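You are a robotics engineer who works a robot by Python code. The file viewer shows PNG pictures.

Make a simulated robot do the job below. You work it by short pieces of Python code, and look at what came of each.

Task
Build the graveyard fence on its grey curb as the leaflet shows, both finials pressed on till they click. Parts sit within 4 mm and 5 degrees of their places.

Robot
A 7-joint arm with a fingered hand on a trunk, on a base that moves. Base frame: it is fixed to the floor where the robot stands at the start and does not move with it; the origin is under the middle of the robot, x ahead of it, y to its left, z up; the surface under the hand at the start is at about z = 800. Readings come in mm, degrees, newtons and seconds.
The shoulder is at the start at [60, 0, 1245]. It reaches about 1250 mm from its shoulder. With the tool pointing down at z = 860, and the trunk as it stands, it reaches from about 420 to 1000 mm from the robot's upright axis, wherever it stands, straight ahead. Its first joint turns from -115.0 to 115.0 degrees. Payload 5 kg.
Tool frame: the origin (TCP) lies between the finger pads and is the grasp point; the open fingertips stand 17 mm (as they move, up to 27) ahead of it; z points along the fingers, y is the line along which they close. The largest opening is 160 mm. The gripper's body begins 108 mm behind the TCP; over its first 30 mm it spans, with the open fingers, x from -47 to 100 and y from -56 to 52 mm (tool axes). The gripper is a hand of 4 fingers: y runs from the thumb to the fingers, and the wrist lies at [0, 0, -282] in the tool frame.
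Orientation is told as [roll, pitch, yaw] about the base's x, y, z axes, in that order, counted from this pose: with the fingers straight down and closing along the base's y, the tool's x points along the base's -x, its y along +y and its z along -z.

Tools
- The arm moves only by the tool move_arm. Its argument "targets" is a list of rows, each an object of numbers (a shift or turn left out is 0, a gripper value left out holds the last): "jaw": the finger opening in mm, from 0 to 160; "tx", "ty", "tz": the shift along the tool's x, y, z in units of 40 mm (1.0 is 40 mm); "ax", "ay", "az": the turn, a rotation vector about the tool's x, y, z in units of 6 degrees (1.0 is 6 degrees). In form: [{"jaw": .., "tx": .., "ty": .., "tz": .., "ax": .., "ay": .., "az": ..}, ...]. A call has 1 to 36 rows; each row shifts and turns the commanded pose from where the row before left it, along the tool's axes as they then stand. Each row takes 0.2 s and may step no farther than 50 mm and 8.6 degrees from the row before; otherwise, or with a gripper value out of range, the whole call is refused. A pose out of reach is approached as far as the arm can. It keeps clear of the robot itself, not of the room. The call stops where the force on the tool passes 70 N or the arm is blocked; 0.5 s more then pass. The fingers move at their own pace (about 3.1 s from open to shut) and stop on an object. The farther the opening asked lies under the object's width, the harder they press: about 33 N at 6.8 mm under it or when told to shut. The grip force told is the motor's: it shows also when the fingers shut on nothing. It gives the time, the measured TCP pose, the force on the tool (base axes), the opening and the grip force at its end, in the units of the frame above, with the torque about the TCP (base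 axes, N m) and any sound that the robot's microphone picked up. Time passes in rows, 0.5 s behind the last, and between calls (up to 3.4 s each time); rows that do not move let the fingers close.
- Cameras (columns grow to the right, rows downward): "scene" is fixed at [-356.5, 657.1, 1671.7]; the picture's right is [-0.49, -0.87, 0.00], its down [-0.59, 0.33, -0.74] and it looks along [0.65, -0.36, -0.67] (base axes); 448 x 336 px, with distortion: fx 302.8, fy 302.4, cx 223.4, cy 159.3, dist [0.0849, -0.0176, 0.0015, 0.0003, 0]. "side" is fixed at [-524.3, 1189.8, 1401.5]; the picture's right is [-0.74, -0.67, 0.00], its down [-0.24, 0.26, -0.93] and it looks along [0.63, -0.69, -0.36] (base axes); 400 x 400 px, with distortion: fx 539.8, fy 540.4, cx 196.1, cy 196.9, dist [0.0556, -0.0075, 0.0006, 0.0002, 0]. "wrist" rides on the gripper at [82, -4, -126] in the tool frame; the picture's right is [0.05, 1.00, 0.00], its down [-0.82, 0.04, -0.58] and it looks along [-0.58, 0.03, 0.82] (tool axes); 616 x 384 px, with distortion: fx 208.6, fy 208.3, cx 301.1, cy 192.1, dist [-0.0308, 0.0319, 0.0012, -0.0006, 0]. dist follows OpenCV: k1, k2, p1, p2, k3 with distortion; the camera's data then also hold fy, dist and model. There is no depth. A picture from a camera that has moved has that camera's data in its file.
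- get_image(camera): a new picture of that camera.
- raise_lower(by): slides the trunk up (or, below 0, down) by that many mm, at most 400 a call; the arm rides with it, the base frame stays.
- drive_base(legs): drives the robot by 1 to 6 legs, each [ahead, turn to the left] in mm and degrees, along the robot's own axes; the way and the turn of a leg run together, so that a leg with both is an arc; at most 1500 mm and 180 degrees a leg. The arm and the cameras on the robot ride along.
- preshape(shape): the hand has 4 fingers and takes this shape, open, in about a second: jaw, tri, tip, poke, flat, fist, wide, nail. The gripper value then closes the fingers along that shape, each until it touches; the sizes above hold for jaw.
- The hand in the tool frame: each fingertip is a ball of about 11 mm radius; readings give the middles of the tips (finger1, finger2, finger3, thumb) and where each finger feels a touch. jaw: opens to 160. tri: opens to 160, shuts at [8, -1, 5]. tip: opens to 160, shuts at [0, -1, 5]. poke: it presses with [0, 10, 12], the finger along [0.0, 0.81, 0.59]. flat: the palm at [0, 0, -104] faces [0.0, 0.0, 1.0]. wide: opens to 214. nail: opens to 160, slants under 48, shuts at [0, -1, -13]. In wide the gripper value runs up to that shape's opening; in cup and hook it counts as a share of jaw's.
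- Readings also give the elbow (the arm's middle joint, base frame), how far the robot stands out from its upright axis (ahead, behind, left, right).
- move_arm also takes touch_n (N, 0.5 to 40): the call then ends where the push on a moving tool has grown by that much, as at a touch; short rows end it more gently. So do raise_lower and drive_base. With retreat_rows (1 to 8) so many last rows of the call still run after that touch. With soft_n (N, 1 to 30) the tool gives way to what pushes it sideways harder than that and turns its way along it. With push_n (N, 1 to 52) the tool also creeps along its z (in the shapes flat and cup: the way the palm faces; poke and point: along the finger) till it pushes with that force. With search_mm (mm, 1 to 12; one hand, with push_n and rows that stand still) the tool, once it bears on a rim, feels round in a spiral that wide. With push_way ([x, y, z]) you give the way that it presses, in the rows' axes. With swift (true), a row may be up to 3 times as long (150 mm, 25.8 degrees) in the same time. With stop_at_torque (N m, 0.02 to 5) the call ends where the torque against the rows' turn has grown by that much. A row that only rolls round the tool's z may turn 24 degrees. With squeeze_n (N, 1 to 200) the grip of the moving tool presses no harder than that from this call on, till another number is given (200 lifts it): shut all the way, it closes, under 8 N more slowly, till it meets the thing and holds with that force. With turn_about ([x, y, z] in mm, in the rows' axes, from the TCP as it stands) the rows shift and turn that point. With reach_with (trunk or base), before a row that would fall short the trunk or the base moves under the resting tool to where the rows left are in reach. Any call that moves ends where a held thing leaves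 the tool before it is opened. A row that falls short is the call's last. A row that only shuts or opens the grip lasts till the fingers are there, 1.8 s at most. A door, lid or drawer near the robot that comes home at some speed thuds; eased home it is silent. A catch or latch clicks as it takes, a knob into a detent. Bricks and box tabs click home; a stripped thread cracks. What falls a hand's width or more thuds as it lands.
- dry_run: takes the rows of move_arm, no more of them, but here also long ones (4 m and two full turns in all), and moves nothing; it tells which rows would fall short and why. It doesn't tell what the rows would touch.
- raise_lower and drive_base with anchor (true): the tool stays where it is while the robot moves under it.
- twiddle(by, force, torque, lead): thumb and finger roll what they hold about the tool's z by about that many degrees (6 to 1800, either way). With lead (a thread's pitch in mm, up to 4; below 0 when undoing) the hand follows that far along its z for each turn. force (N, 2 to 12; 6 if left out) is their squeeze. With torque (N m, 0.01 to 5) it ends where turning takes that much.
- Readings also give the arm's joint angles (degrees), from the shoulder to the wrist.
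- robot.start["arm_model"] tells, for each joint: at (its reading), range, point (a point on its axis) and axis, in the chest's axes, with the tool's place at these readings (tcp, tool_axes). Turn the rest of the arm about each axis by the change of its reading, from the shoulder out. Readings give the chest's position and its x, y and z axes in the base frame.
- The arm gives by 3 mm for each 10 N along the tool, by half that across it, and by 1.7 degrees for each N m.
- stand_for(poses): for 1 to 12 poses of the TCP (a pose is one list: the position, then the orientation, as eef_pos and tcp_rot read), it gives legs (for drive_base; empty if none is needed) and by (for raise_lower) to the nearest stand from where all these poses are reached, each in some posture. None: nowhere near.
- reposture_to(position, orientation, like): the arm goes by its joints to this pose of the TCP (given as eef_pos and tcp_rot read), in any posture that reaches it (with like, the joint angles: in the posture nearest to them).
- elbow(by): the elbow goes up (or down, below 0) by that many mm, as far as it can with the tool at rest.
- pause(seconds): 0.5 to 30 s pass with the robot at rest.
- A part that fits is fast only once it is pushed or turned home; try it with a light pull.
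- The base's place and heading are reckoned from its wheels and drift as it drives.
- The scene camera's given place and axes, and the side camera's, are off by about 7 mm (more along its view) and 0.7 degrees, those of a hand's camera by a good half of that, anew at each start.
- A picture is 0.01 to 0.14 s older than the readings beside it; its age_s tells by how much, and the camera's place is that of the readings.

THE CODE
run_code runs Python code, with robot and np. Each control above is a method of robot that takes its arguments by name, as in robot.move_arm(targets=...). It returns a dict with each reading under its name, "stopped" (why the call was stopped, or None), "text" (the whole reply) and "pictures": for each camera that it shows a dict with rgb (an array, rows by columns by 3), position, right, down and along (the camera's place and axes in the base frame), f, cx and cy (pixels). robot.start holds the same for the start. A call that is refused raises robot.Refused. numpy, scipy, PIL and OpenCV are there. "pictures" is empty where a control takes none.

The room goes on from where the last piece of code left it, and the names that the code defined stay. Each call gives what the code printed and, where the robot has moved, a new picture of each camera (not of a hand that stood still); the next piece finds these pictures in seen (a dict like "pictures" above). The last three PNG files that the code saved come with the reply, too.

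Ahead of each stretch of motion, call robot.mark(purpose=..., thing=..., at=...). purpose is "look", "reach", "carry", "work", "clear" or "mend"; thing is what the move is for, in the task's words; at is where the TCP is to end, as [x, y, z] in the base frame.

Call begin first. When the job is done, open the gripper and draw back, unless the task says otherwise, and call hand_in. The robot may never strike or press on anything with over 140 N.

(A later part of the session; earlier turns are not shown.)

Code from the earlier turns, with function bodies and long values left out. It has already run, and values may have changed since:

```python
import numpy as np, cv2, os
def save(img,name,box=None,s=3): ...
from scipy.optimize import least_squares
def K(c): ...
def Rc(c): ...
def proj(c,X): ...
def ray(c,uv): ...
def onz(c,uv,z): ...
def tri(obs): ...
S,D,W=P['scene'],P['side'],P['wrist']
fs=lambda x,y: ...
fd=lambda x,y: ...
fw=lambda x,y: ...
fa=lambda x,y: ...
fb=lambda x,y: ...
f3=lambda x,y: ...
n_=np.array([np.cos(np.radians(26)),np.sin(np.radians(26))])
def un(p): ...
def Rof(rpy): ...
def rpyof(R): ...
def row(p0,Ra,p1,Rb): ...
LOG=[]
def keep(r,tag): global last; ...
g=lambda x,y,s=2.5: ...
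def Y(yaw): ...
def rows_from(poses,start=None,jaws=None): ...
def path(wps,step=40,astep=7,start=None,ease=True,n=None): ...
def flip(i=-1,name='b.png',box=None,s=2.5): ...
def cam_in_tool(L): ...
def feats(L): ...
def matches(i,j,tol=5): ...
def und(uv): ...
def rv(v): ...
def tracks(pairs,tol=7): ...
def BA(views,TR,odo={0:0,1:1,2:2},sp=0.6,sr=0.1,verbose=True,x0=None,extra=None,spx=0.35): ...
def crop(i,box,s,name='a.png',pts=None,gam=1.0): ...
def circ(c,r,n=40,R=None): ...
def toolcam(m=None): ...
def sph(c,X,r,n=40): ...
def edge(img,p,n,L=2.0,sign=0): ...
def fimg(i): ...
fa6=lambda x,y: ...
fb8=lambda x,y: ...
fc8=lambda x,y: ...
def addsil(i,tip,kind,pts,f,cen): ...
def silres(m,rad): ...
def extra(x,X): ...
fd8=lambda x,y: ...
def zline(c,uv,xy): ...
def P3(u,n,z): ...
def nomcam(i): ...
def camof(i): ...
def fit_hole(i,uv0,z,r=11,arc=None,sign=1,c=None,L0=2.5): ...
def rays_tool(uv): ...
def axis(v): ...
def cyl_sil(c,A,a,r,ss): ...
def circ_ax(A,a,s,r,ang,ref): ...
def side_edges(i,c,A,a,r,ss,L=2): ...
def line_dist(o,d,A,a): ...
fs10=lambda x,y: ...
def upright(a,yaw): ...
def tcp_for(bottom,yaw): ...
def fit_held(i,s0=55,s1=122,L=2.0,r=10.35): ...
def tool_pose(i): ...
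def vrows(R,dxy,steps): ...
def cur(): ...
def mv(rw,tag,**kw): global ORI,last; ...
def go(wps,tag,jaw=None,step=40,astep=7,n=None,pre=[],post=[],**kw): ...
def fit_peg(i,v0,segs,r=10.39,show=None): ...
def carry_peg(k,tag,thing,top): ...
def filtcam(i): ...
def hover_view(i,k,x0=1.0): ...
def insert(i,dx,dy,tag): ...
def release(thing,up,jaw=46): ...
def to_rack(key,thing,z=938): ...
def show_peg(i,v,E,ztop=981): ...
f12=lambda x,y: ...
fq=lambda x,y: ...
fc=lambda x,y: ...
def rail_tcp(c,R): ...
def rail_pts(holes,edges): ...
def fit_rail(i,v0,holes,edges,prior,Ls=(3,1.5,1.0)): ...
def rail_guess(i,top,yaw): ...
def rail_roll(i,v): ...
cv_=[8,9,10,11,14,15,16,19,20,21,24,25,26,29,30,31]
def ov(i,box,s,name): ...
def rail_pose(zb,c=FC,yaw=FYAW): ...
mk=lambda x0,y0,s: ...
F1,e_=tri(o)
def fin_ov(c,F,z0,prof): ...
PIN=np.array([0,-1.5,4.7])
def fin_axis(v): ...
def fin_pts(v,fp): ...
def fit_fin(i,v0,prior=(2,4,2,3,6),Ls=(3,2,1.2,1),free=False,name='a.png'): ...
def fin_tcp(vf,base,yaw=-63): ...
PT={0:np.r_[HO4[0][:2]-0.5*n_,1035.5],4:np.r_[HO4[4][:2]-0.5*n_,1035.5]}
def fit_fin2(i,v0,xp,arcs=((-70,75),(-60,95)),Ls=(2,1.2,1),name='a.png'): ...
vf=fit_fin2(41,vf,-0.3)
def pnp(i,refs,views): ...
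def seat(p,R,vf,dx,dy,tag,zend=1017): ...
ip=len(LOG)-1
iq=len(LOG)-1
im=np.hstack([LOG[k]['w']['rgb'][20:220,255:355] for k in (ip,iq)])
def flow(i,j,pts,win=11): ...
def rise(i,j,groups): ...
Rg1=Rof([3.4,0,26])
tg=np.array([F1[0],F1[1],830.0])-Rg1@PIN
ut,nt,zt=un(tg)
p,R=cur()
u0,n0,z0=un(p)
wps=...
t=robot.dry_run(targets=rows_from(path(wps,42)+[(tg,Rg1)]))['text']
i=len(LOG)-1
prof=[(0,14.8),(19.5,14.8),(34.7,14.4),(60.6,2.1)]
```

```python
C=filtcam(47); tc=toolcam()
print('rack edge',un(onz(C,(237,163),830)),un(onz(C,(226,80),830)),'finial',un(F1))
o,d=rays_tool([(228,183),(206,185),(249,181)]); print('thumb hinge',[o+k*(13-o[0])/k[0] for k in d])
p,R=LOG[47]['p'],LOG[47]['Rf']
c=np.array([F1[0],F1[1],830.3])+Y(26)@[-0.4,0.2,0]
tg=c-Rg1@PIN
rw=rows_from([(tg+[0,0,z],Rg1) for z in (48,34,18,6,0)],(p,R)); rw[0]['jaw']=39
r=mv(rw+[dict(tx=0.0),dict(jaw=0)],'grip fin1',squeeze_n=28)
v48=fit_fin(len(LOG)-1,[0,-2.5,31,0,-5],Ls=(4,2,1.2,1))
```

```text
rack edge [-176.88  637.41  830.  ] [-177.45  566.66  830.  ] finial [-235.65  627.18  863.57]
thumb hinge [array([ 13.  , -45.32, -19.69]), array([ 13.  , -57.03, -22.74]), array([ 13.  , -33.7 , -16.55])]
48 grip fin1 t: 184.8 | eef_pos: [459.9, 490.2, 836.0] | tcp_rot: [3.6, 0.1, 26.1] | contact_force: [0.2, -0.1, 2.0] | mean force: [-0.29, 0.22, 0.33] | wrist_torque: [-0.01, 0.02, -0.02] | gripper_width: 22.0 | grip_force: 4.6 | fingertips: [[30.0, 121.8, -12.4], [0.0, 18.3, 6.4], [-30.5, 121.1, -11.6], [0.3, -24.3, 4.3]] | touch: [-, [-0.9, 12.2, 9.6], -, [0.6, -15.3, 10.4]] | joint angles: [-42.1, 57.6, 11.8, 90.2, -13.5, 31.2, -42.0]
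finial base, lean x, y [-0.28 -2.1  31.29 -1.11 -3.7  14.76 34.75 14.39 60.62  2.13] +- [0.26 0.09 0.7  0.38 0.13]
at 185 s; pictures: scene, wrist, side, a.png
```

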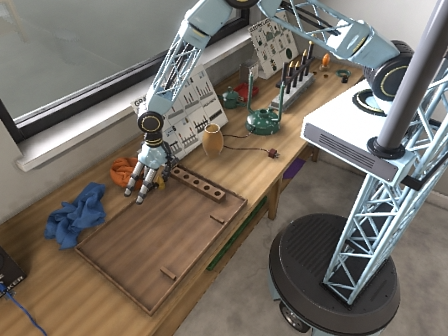

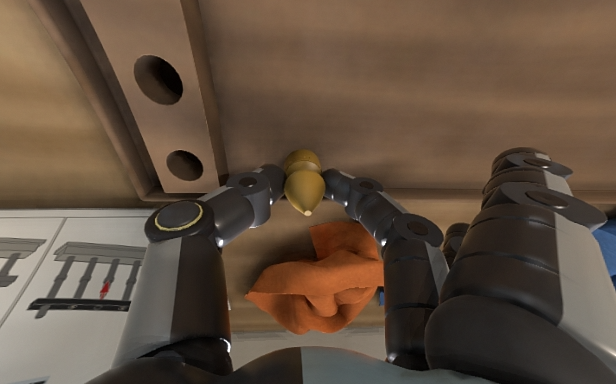

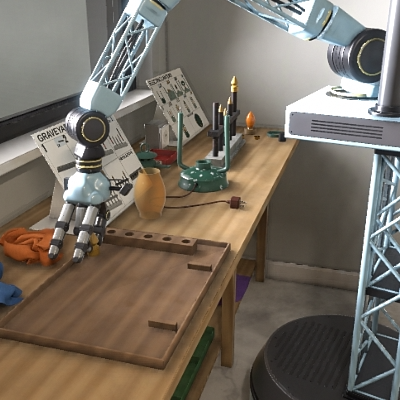

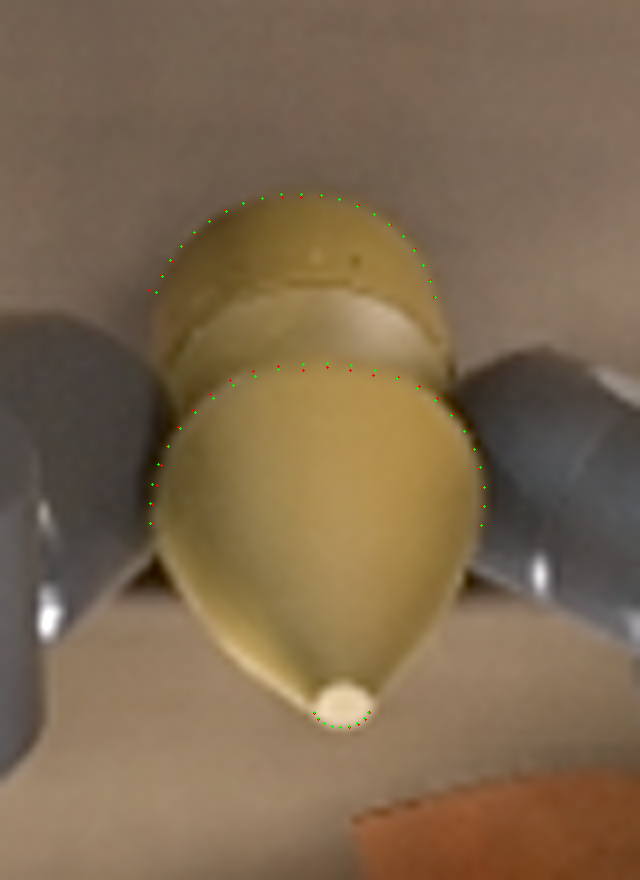

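```python
pt,Rt=fin_tcp(vf,PT[0]+[0,0,15])
robot.mark(purpose='carry',thing='second finial',at=(pt-[0,0,15]).tolist())
p,R=cur()
r=mv(vrows(R,[0,0],[-0.7,-0.8,-1,-2,-3.5]),'fin1 lifted')
v49=fit_fin(len(LOG)-1,v48[:5],Ls=(3,2,1.2,1))
```

```text
49 fin1 lifted t: 186.3 | eef_pos: [458.9, 489.0, 843.7] | tcp_rot: [3.6, 0.1, 26.1] | contact_force: [-0.3, -0.7, -0.5] | wrist_torque: [0.0, -0.02, -0.02] | gripper_width: 20.3 | grip_force: 12.2 | fingertips: [[30.3, 117.5, -7.4], [-0.2, 17.7, 5.8], [-30.4, 116.5, -8.4], [0.0, -22.8, 4.2]] | touch: [-, [0.1, 11.4, 6.8], -, [-0.4, -14.7, 6.9]] | joint angles: [-42.1, 56.9, 11.9, 90.5, -13.4, 31.7, -42.0]
finial base, lean x, y [-0.46 -1.8  32.42 -1.05 -2.98 14.76 34.75 14.39 60.62  2.13] +- [0.26 0.11 0.7  0.35 0.16]
at 186 s; pictures: scene, wrist, side, a.png
```

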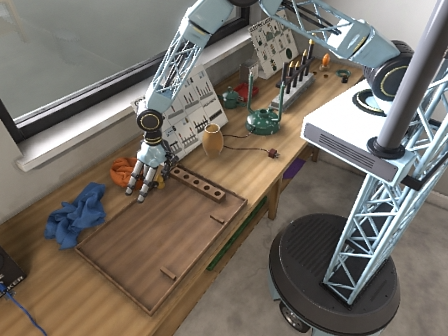

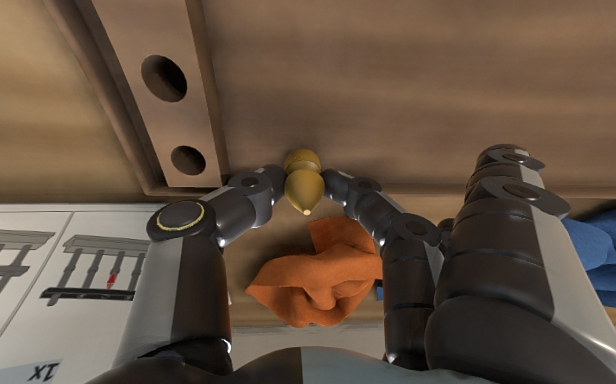

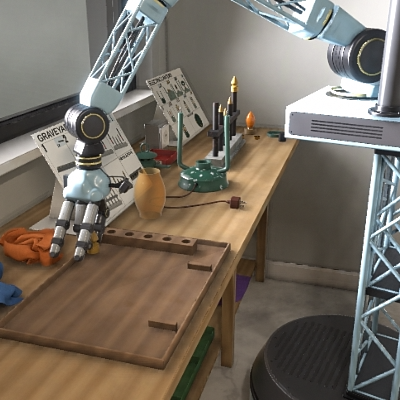

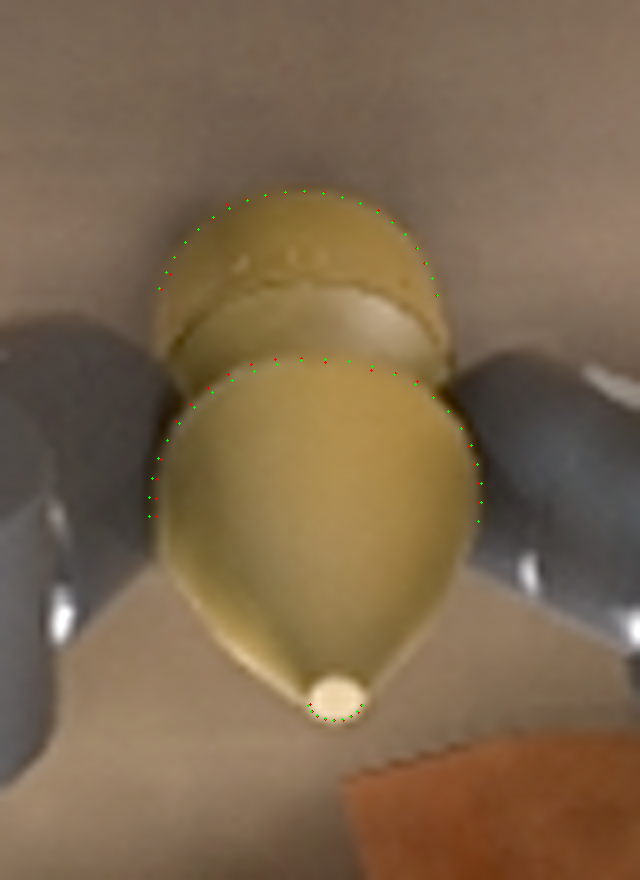

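```python
vf=v49[:5].copy(); vf[3]=-0.7
pt,Rt=fin_tcp(vf,PT[0]+[0,0,13]); ut,nt,zt=un(pt)
p,R=cur(); u0,n0,z0=un(p)
wps=[(P3(u0+4,n0-1,z0+50),R),(P3(-140,612,1000),Rof([3.3,0,15])),(P3(70,580,1095),Rof([3.2,0,-10])),(P3(345,548,1132),Rof([3.1,0,-45])),(P3(ut-40,nt,zt+32),Rt),(pt,Rt)]
t=robot.dry_run(targets=rows_from(path(wps,42)))['text']; print(t); assert t.startswith('every')
r=go(wps,'fin1 hover',step=42)
i=len(LOG)-1
vf=fit_fin(i,vf,prior=(1.5,3,2,3,5),Ls=(3,2,1.2,1))[:5]
crop(i,(255,60,355,345),4,'b.png',None,0.7)
```

```text
every row is in reach
fingertips at the last pose, as now bent (base frame): [[813.0, -177.0, 1096.0], [739.0, -249.0, 1077.0], [840.0, -231.0, 1096.0], [703.0, -267.0, 1077.0]]
50 fin1 hover t: 191.6 | eef_pos: [721.4, -258.2, 1083.2] | tcp_rot: [2.8, 0.8, -62.8] | contact_force: [0.0, 0.2, 0.0] | wrist_torque: [0.01, -0.01, 0.0] | gripper_width: 18.2 | grip_force: 27.8 | fingertips: [[30.2, 96.3, 3.7], [0.3, 17.7, 5.9], [-29.8, 96.1, 3.6], [-0.1, -20.7, 2.2]] | touch: [-, [0.2, 12.1, 6.2], -, [-0.1, -13.5, 5.0]] | joint angles: [11.4, 23.3, -13.5, 117.1, 12.3, 39.0, -46.2]
   err [0.12 0.48 2.23] rows 24
finial base, lean x, y [-0.01 -1.38 31.14 -1.26 -2.59 14.76 34.75 14.39 60.62  2.13] +- [0.29 0.11 0.78 0.36 0.15]
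at 192 s; pictures: scene, wrist, side, a.png, b.png
```

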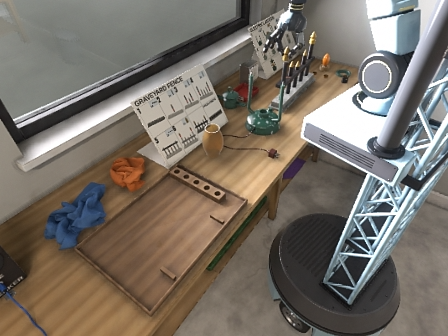

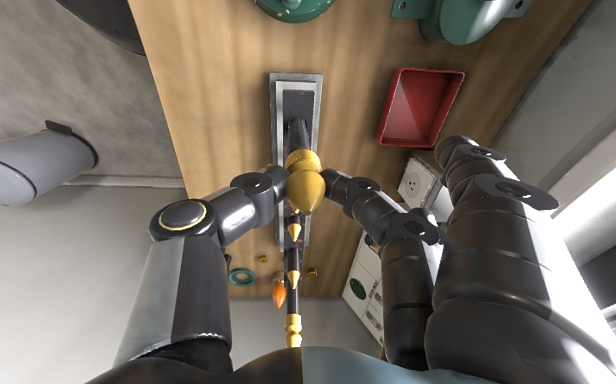

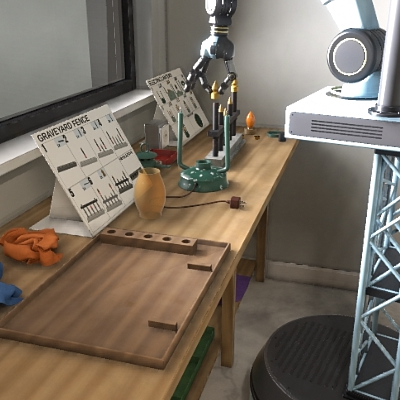

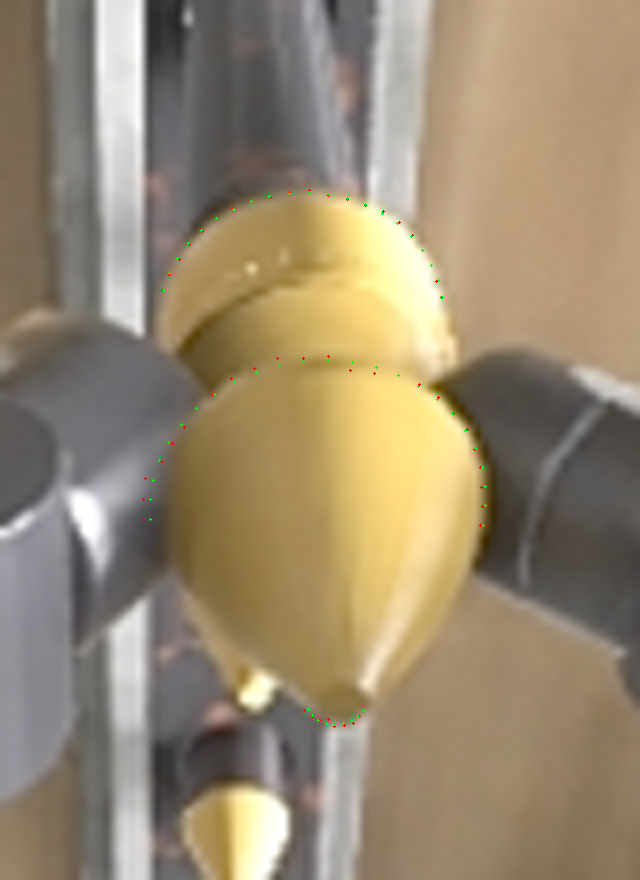

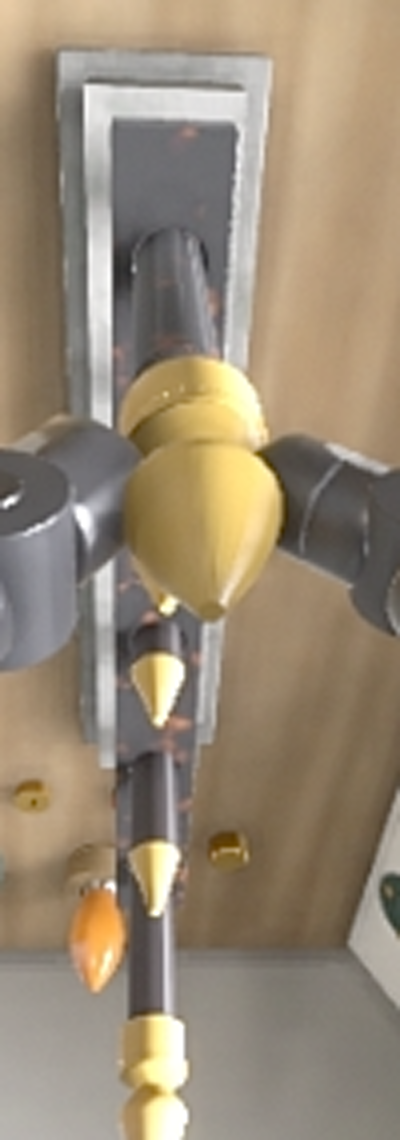

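```python
vf=fit_fin2(50,vf,-0.2)
HO6=pnp(50,[31,21,29,30,37,8],[1,2]+cv_+[35,37])
p,R=tool_pose(50); print(p,rpyof(R)); B,a=fin_axis(vf)
top=np.r_[HO6[0][:2]-0.6*n_,1035.5]
print('base',p+R@B,'axis',R@a*100,'to post top (tool axes)',Y(-63).T@(top-(p+R@B)))
C=LOG[50]['c']
crop(50,(275,105,330,175),14,'b.png',[np.vstack([proj(C,s_) for s_ in cyl_sil(C,np.r_[top[:2],937],np.array([0,0,1.]),10.4,np.arange(0,96,3))]),proj(C,circ([*top[:2],937],10.4)),proj(C,circ([*top[:2],1031.5],10.4))],0.6)
```

```text
finial base, lean x, y [-0.2  -1.37 31.64 -1.17 -2.56]
tracks in view 228
[-1.63 -1.27  3.93 -0.22  0.45  0.1 ] [ 0.06  0.18 -1.16  0.12 -0.01  0.08]
[ 721.36 -258.13 1081.94] [  3.14   0.87 -62.75]
base [ 721.56 -257.72 1050.28] axis [  1.13  -0.01 -99.99] to post top (tool axes) [-0.93 -0.87 14.78]
at 192 s; pictures: a.png, b.png
```

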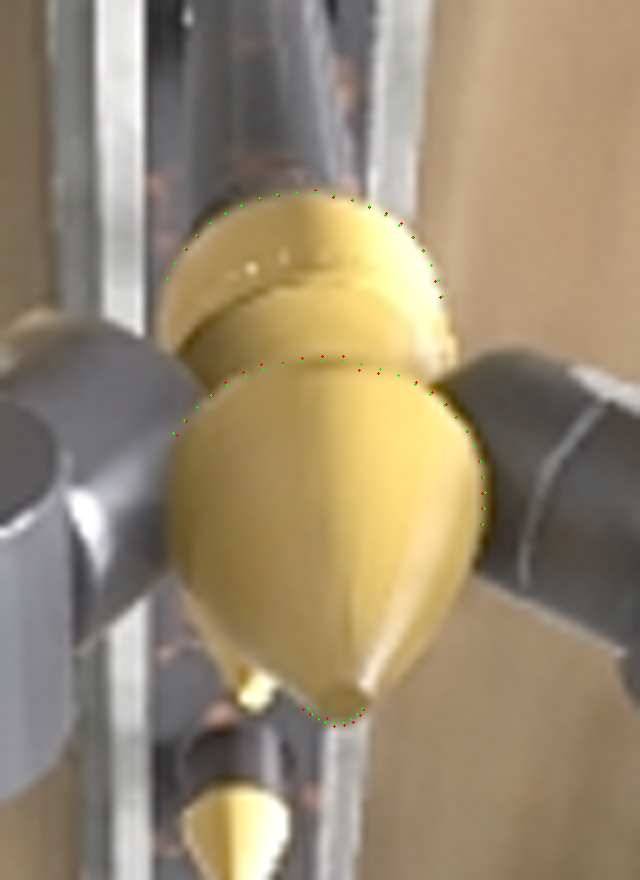

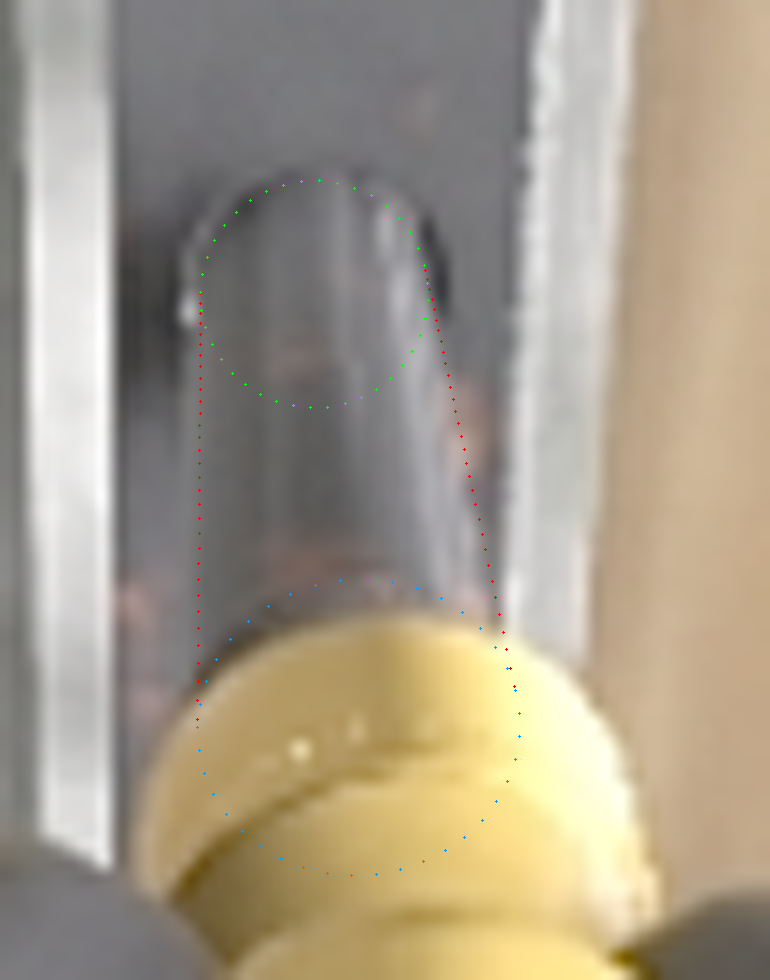

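```python
robot.mark(purpose='work',thing='second finial',at=[721,-258,1052])
r=seat(p,R,vf,-0.7,-1.3,'fin1 on')
crop(len(LOG)-1,(255,60,355,345),4,'b.png',None,0.7)
```

```text
51 fin1 on t: 195.8 | eef_pos: [721.3, -258.3, 1053.8] | tcp_rot: [2.2, 0.8, -62.8] | contact_force: [0.0, -0.4, 1.5] | wrist_torque: [0.04, -0.09, 0.01] | gripper_width: 18.5 | grip_force: 27.9 | fingertips: [[30.2, 96.3, 3.7], [-0.4, 17.0, 4.6], [-29.8, 96.1, 3.6], [-0.1, -20.7, 2.2]] | touch: [-, [0.2, 12.9, 6.5], -, [0.4, -14.0, 3.8]] | joint angles: [12.0, 25.9, -12.8, 117.6, 12.9, 36.3, -46.7] | heard: snap | stopped in row 18: the force on the tool changed by as much as was asked; the commanded pose now lies on the row's line, as far along as the tool got
finial base z 1022.1378177190634
at 196 s; pictures: scene, wrist, side, b.png
```

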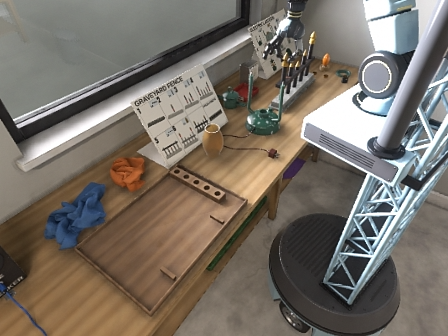

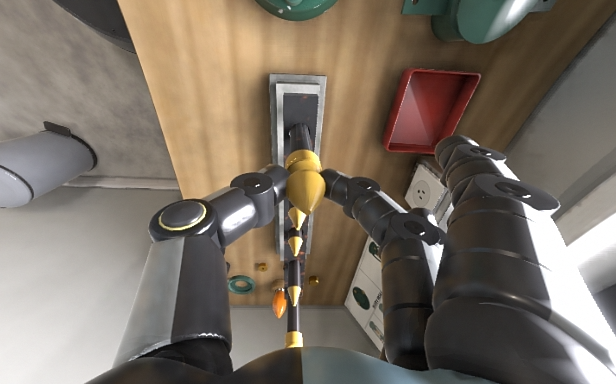

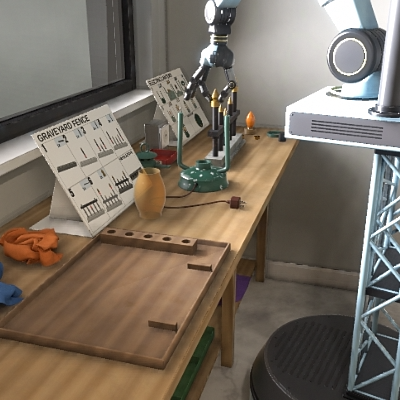

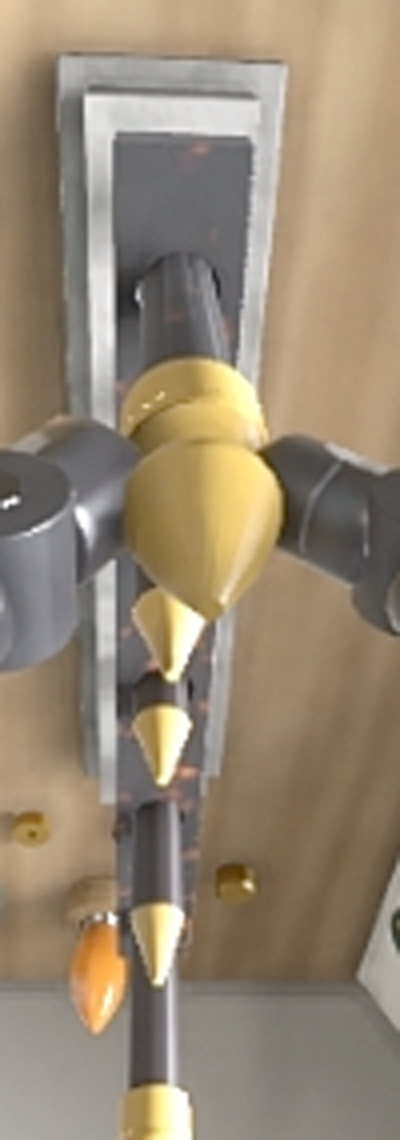

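```python
p,R=cur()
r=mv(vrows(R,[0,0],[2,1.5,1,0,0]),'fin1 press'); ip=len(LOG)-1
r=mv(vrows(R,[0,0],[-3,-3,-2,-1.5,0,0]),'fin1 pull'); iq=len(LOG)-1
im=np.hstack([LOG[k]['w']['rgb'][60:260,255:355] for k in (ip,iq)]); save((255*(im/255.)**.7).astype(np.uint8),'a.png',None,5.5)
```

```text
52 fin1 press t: 197.0 | eef_pos: [721.4, -258.2, 1053.4] | tcp_rot: [2.4, 0.7, -62.8] | contact_force: [0.5, 0.1, 10.1] | mean force: [0.44, 0.12, 11.05] | wrist_torque: [0.02, -0.07, 0.02] | gripper_width: 19.1 | grip_force: 27.9 | fingertips: [[29.7, 94.2, 3.8], [-0.4, 17.0, 4.6], [-29.2, 94.7, 3.7], [-0.1, -20.7, 2.2]] | touch: [-, [0.4, 12.3, 6.9], -, [-0.7, -14.1, 4.6]] | joint angles: [12.0, 26.0, -12.7, 117.6, 12.9, 36.2, -46.7]
53 fin1 pull t: 198.3 | eef_pos: [721.2, -258.9, 1057.2] | tcp_rot: [2.4, 0.9, -62.8] | contact_force: [0.4, 0.7, -1.1] | mean force: [0.44, 0.37, -1.25] | wrist_torque: [0.02, -0.08, 0.02] | gripper_width: 19.0 | grip_force: 27.6 | fingertips: [[30.2, 95.8, 3.4], [-0.4, 17.0, 4.6], [-29.2, 94.7, 3.7], [-0.1, -20.7, 2.2]] | touch: [-, [0.5, 11.5, 6.3], -, [0.3, -13.8, 3.0]] | joint angles: [12.0, 25.5, -12.8, 117.5, 12.7, 36.8, -46.6]
at 198 s; pictures: scene, wrist, side, a.png
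```

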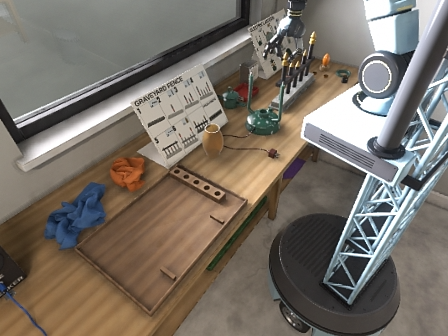

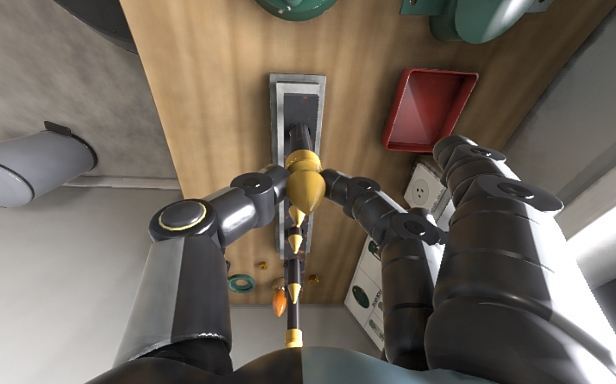

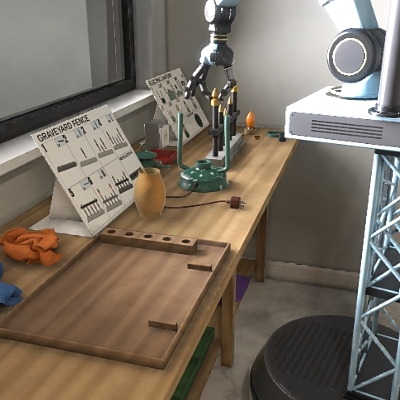

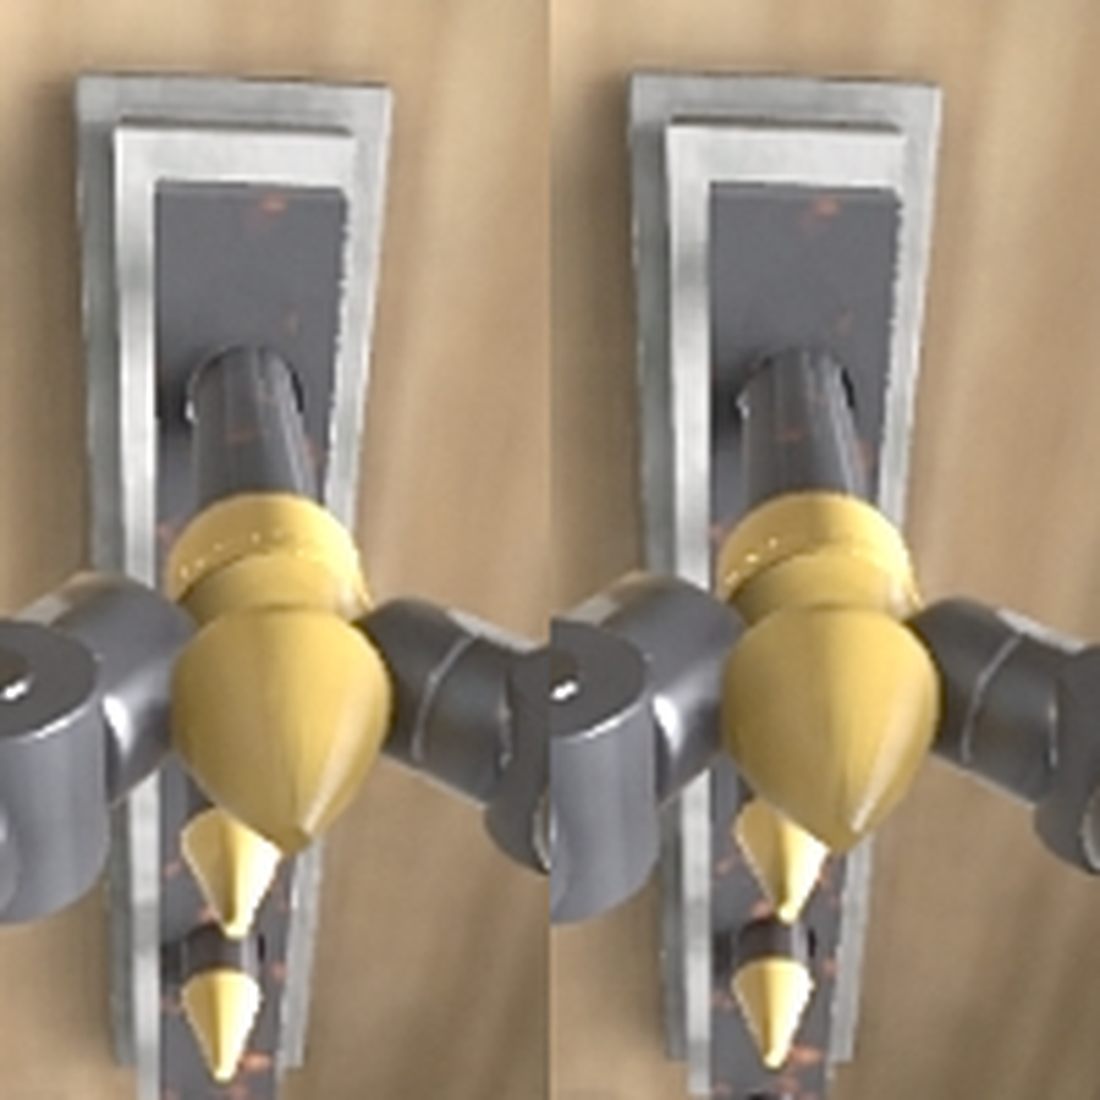

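```python
p,R=cur()
r=mv(vrows(R,[0,0],[2,2,1.2,0]),'fin1 set back')
p,R=cur(); u0,n0,z0=un(p)
end=P3(u0+10,n0-70,1190)
robot.mark(purpose='clear',thing='graveyard fence',at=end.tolist())
rw=rows_from(path([(p+[0,0,58],R),(end,Y(-63))],30)); rw[2]['jaw']=90
r=mv([dict(jaw=46)]+rw,'clear')
flip(-1,'a.png',None,2.5)
```

```text
54 fin1 set back t: 199.3 | eef_pos: [721.6, -256.8, 1053.2] | tcp_rot: [2.4, 0.9, -62.8] | contact_force: [0.4, -0.2, -0.9] | wrist_torque: [0.04, -0.06, -0.02] | gripper_width: 19.0 | grip_force: 27.4 | fingertips: [[30.2, 95.8, 3.4], [-0.4, 17.0, 4.6], [-29.2, 94.7, 3.7], [-0.1, -20.7, 2.2]] | touch: [-, [0.0, 11.6, 5.5], -, [0.1, -14.6, 3.1]] | joint angles: [12.1, 25.9, -12.6, 117.6, 12.8, 36.3, -46.7]
55 clear t: 202.6 | eef_pos: [662.5, -296.8, 1189.8] | tcp_rot: [0.2, 0.1, -63.1] | contact_force: [0.0, 0.5, -0.1] | wrist_torque: [0.04, 0.03, 0.03] | gripper_width: 90.0 | grip_force: 0.1 | fingertips: [[30.1, 124.9, -15.2], [-0.1, 54.2, 6.9], [-30.0, 123.4, -13.3], [-0.6, -56.7, 4.2]] | joint angles: [11.5, 11.0, -17.0, 118.3, 4.4, 51.2, -43.7]
at 203 s; pictures: scene, wrist, side, a.png
```

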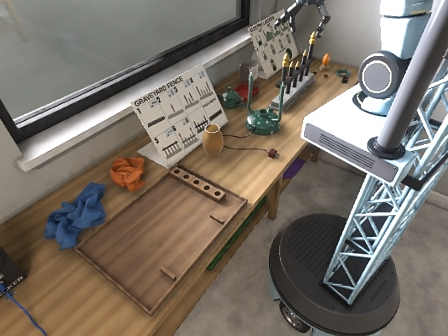

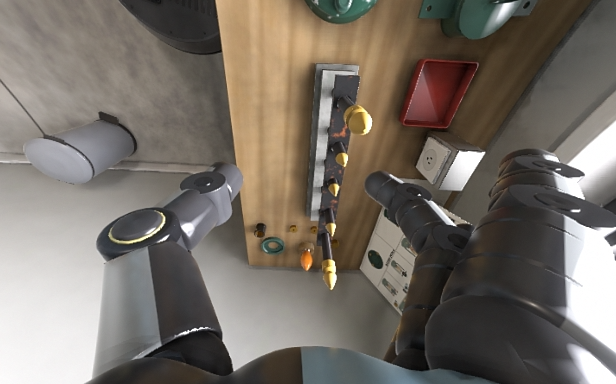

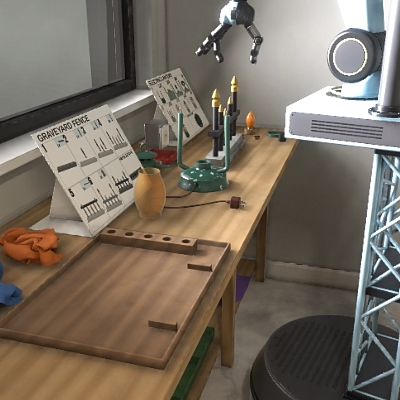

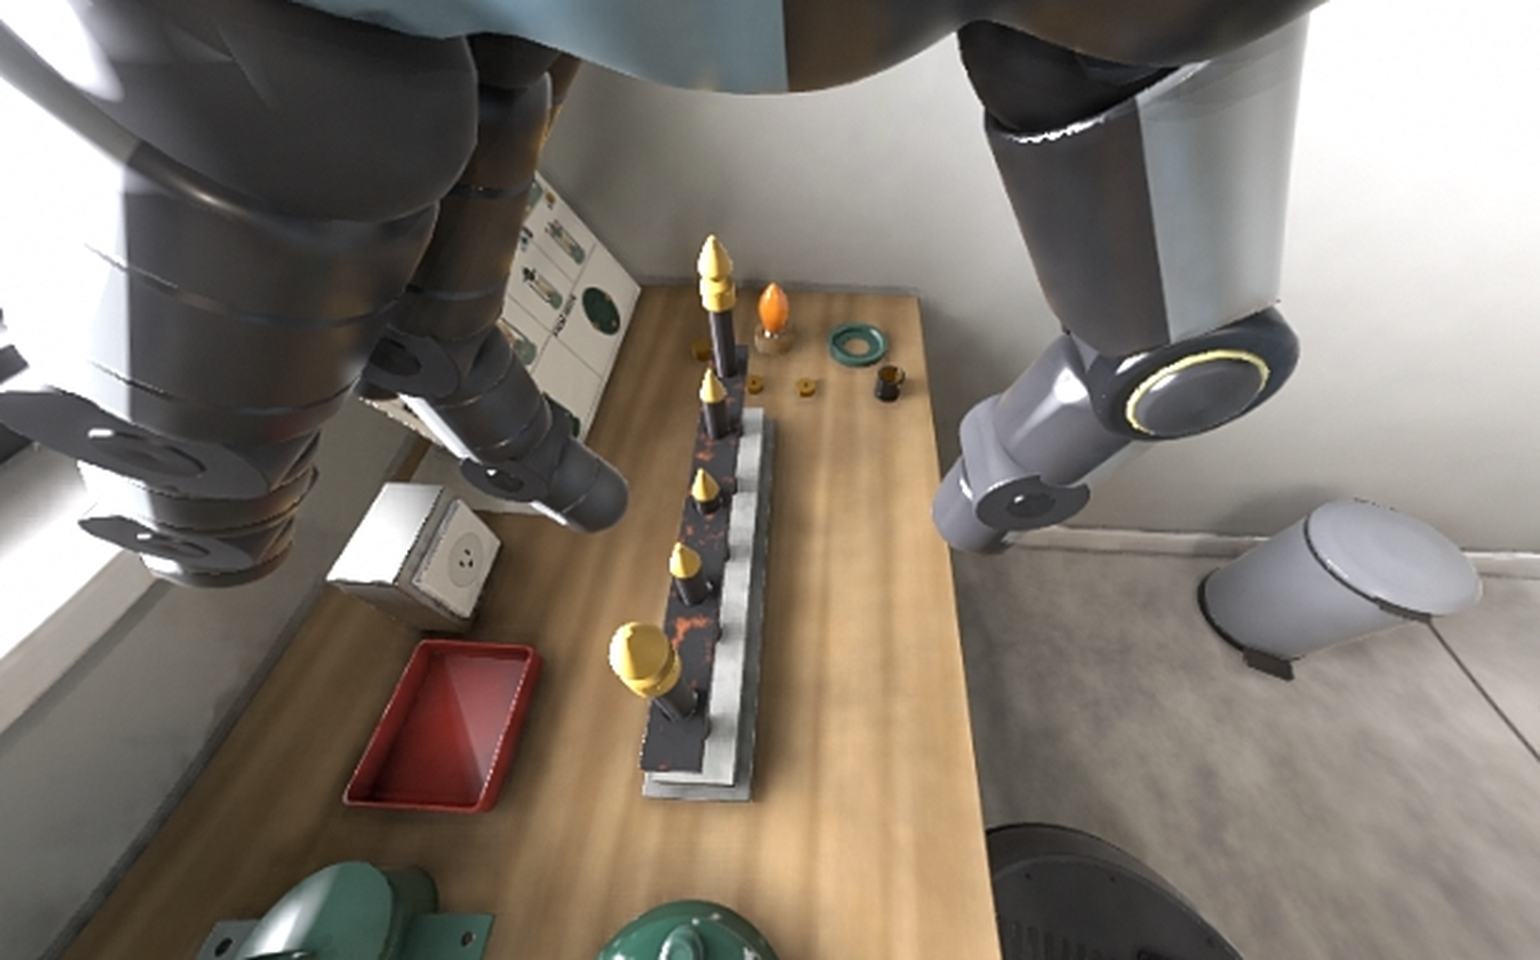

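```python
HO7=pnp(55,[31,50,37,8,1,2],[1,2]+cv_+[35,37,50])
C=LOG[55]['c']; H=HO7.copy(); ax=(H[4]-H[0])*[1,1,0]; ax/=np.linalg.norm(ax); ay=np.array([-ax[1],ax[0],0]); c=H.mean(0)*[1,1,0]
tipz=[1082,1015,984,1015,1082]
tips=np.vstack([proj(C,circ(c+ax*80*(k-2)+[0,0,tipz[k]],2.1,12)) for k in range(5)])
t=np.linspace(-1,1,60)[:,None]
rail=np.vstack([proj(C,c+ax*200*t+ay*19*s+[0,0,937]) for s in(1,-1)]+[proj(C,c+ax*200*s+ay*19*t[::4]+[0,0,937]) for s in(1,-1)])
slv=np.vstack([proj(C,circ(c+ax*160*s+[0,0,1021.3],14.8,30)) for s in(1,-1)])
crop(55,(300,55,385,300),5.5,'a.png',[tips,rail,slv],0.7)
save(LOG[7]['w']['rgb'][::-1,::-1].copy(),'b.png',(460,0,616,190),6)
im=np.hstack([np.vstack([S['rgb'][0:270,30:360],seen['scene']['rgb'][0:270,30:360]]),np.vstack([D['rgb'][50:320,0:300],seen['side']['rgb'][50:320,0:300]])]); save(im,'c.png',None,2.4)
```

```text
tracks in view 210
[-1.78 -1.39  3.92 -0.29  0.38  0.01] [ 0.48  0.2   0.01  0.06 -0.08 -0.13]
at 203 s; pictures: a.png, b.png, c.png
```

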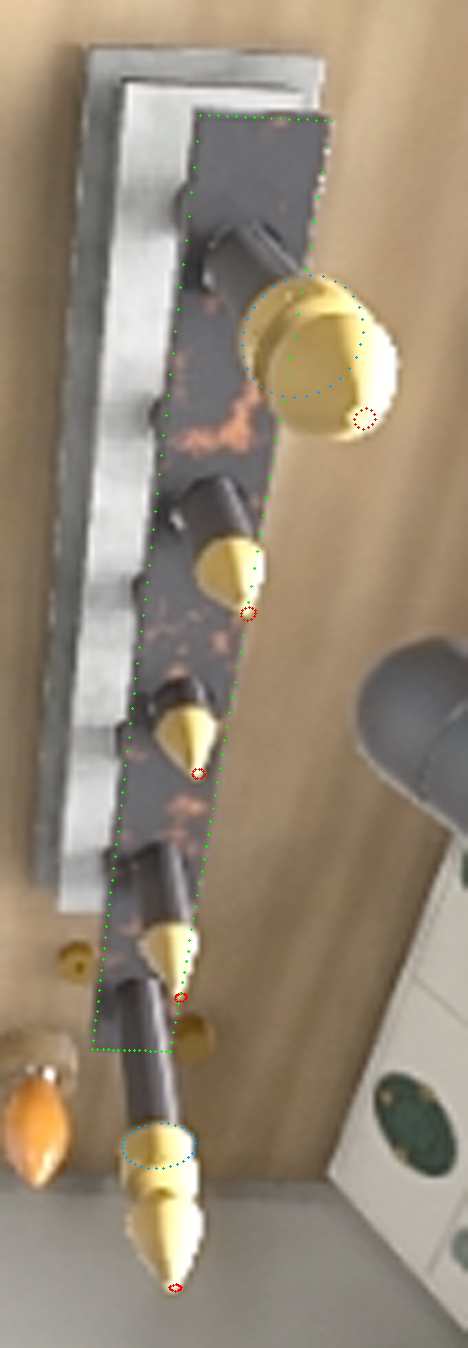

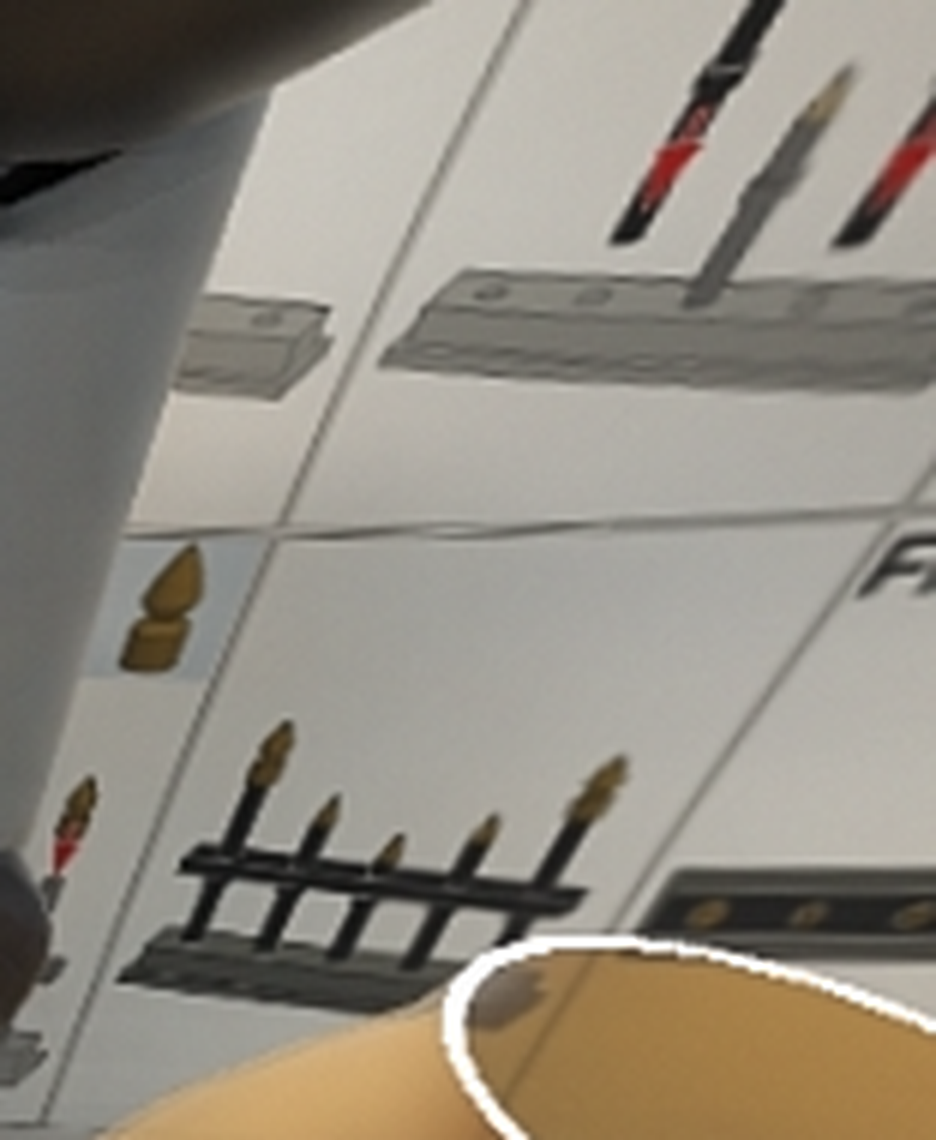

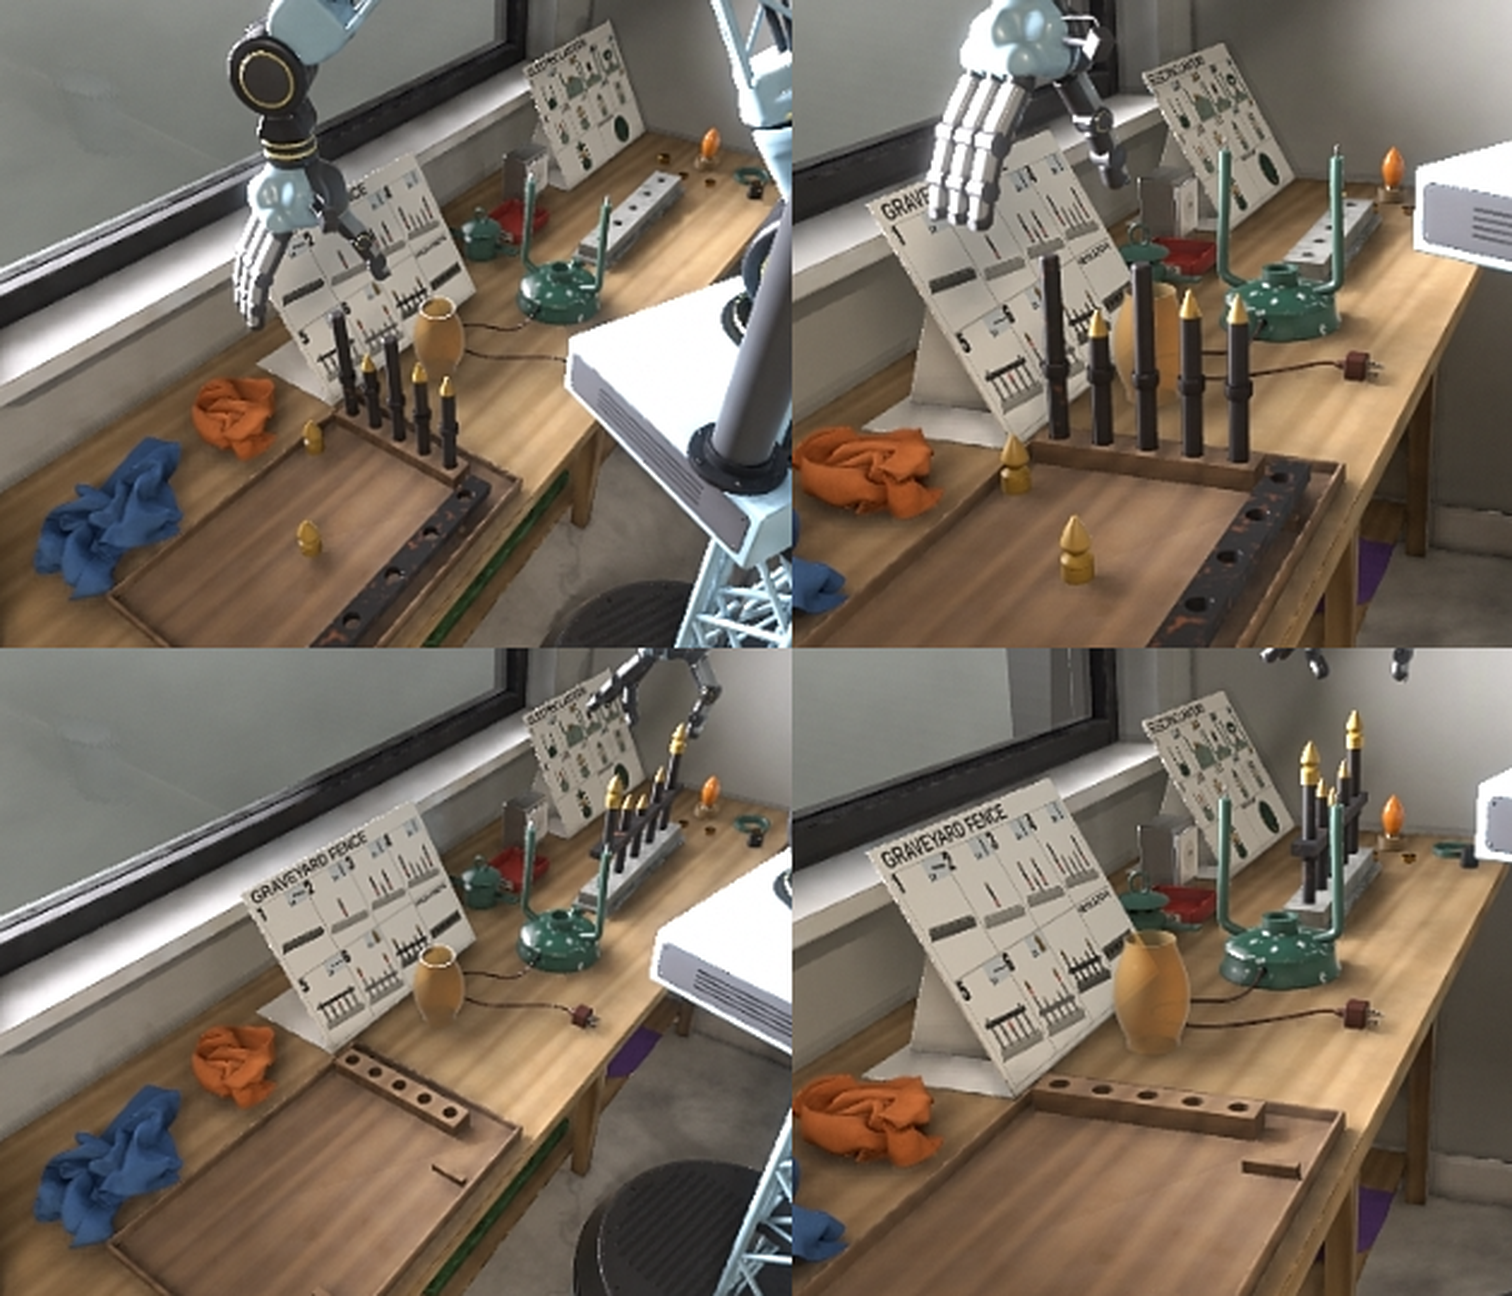

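Request:
hand_in()

```text
Handed in.
```

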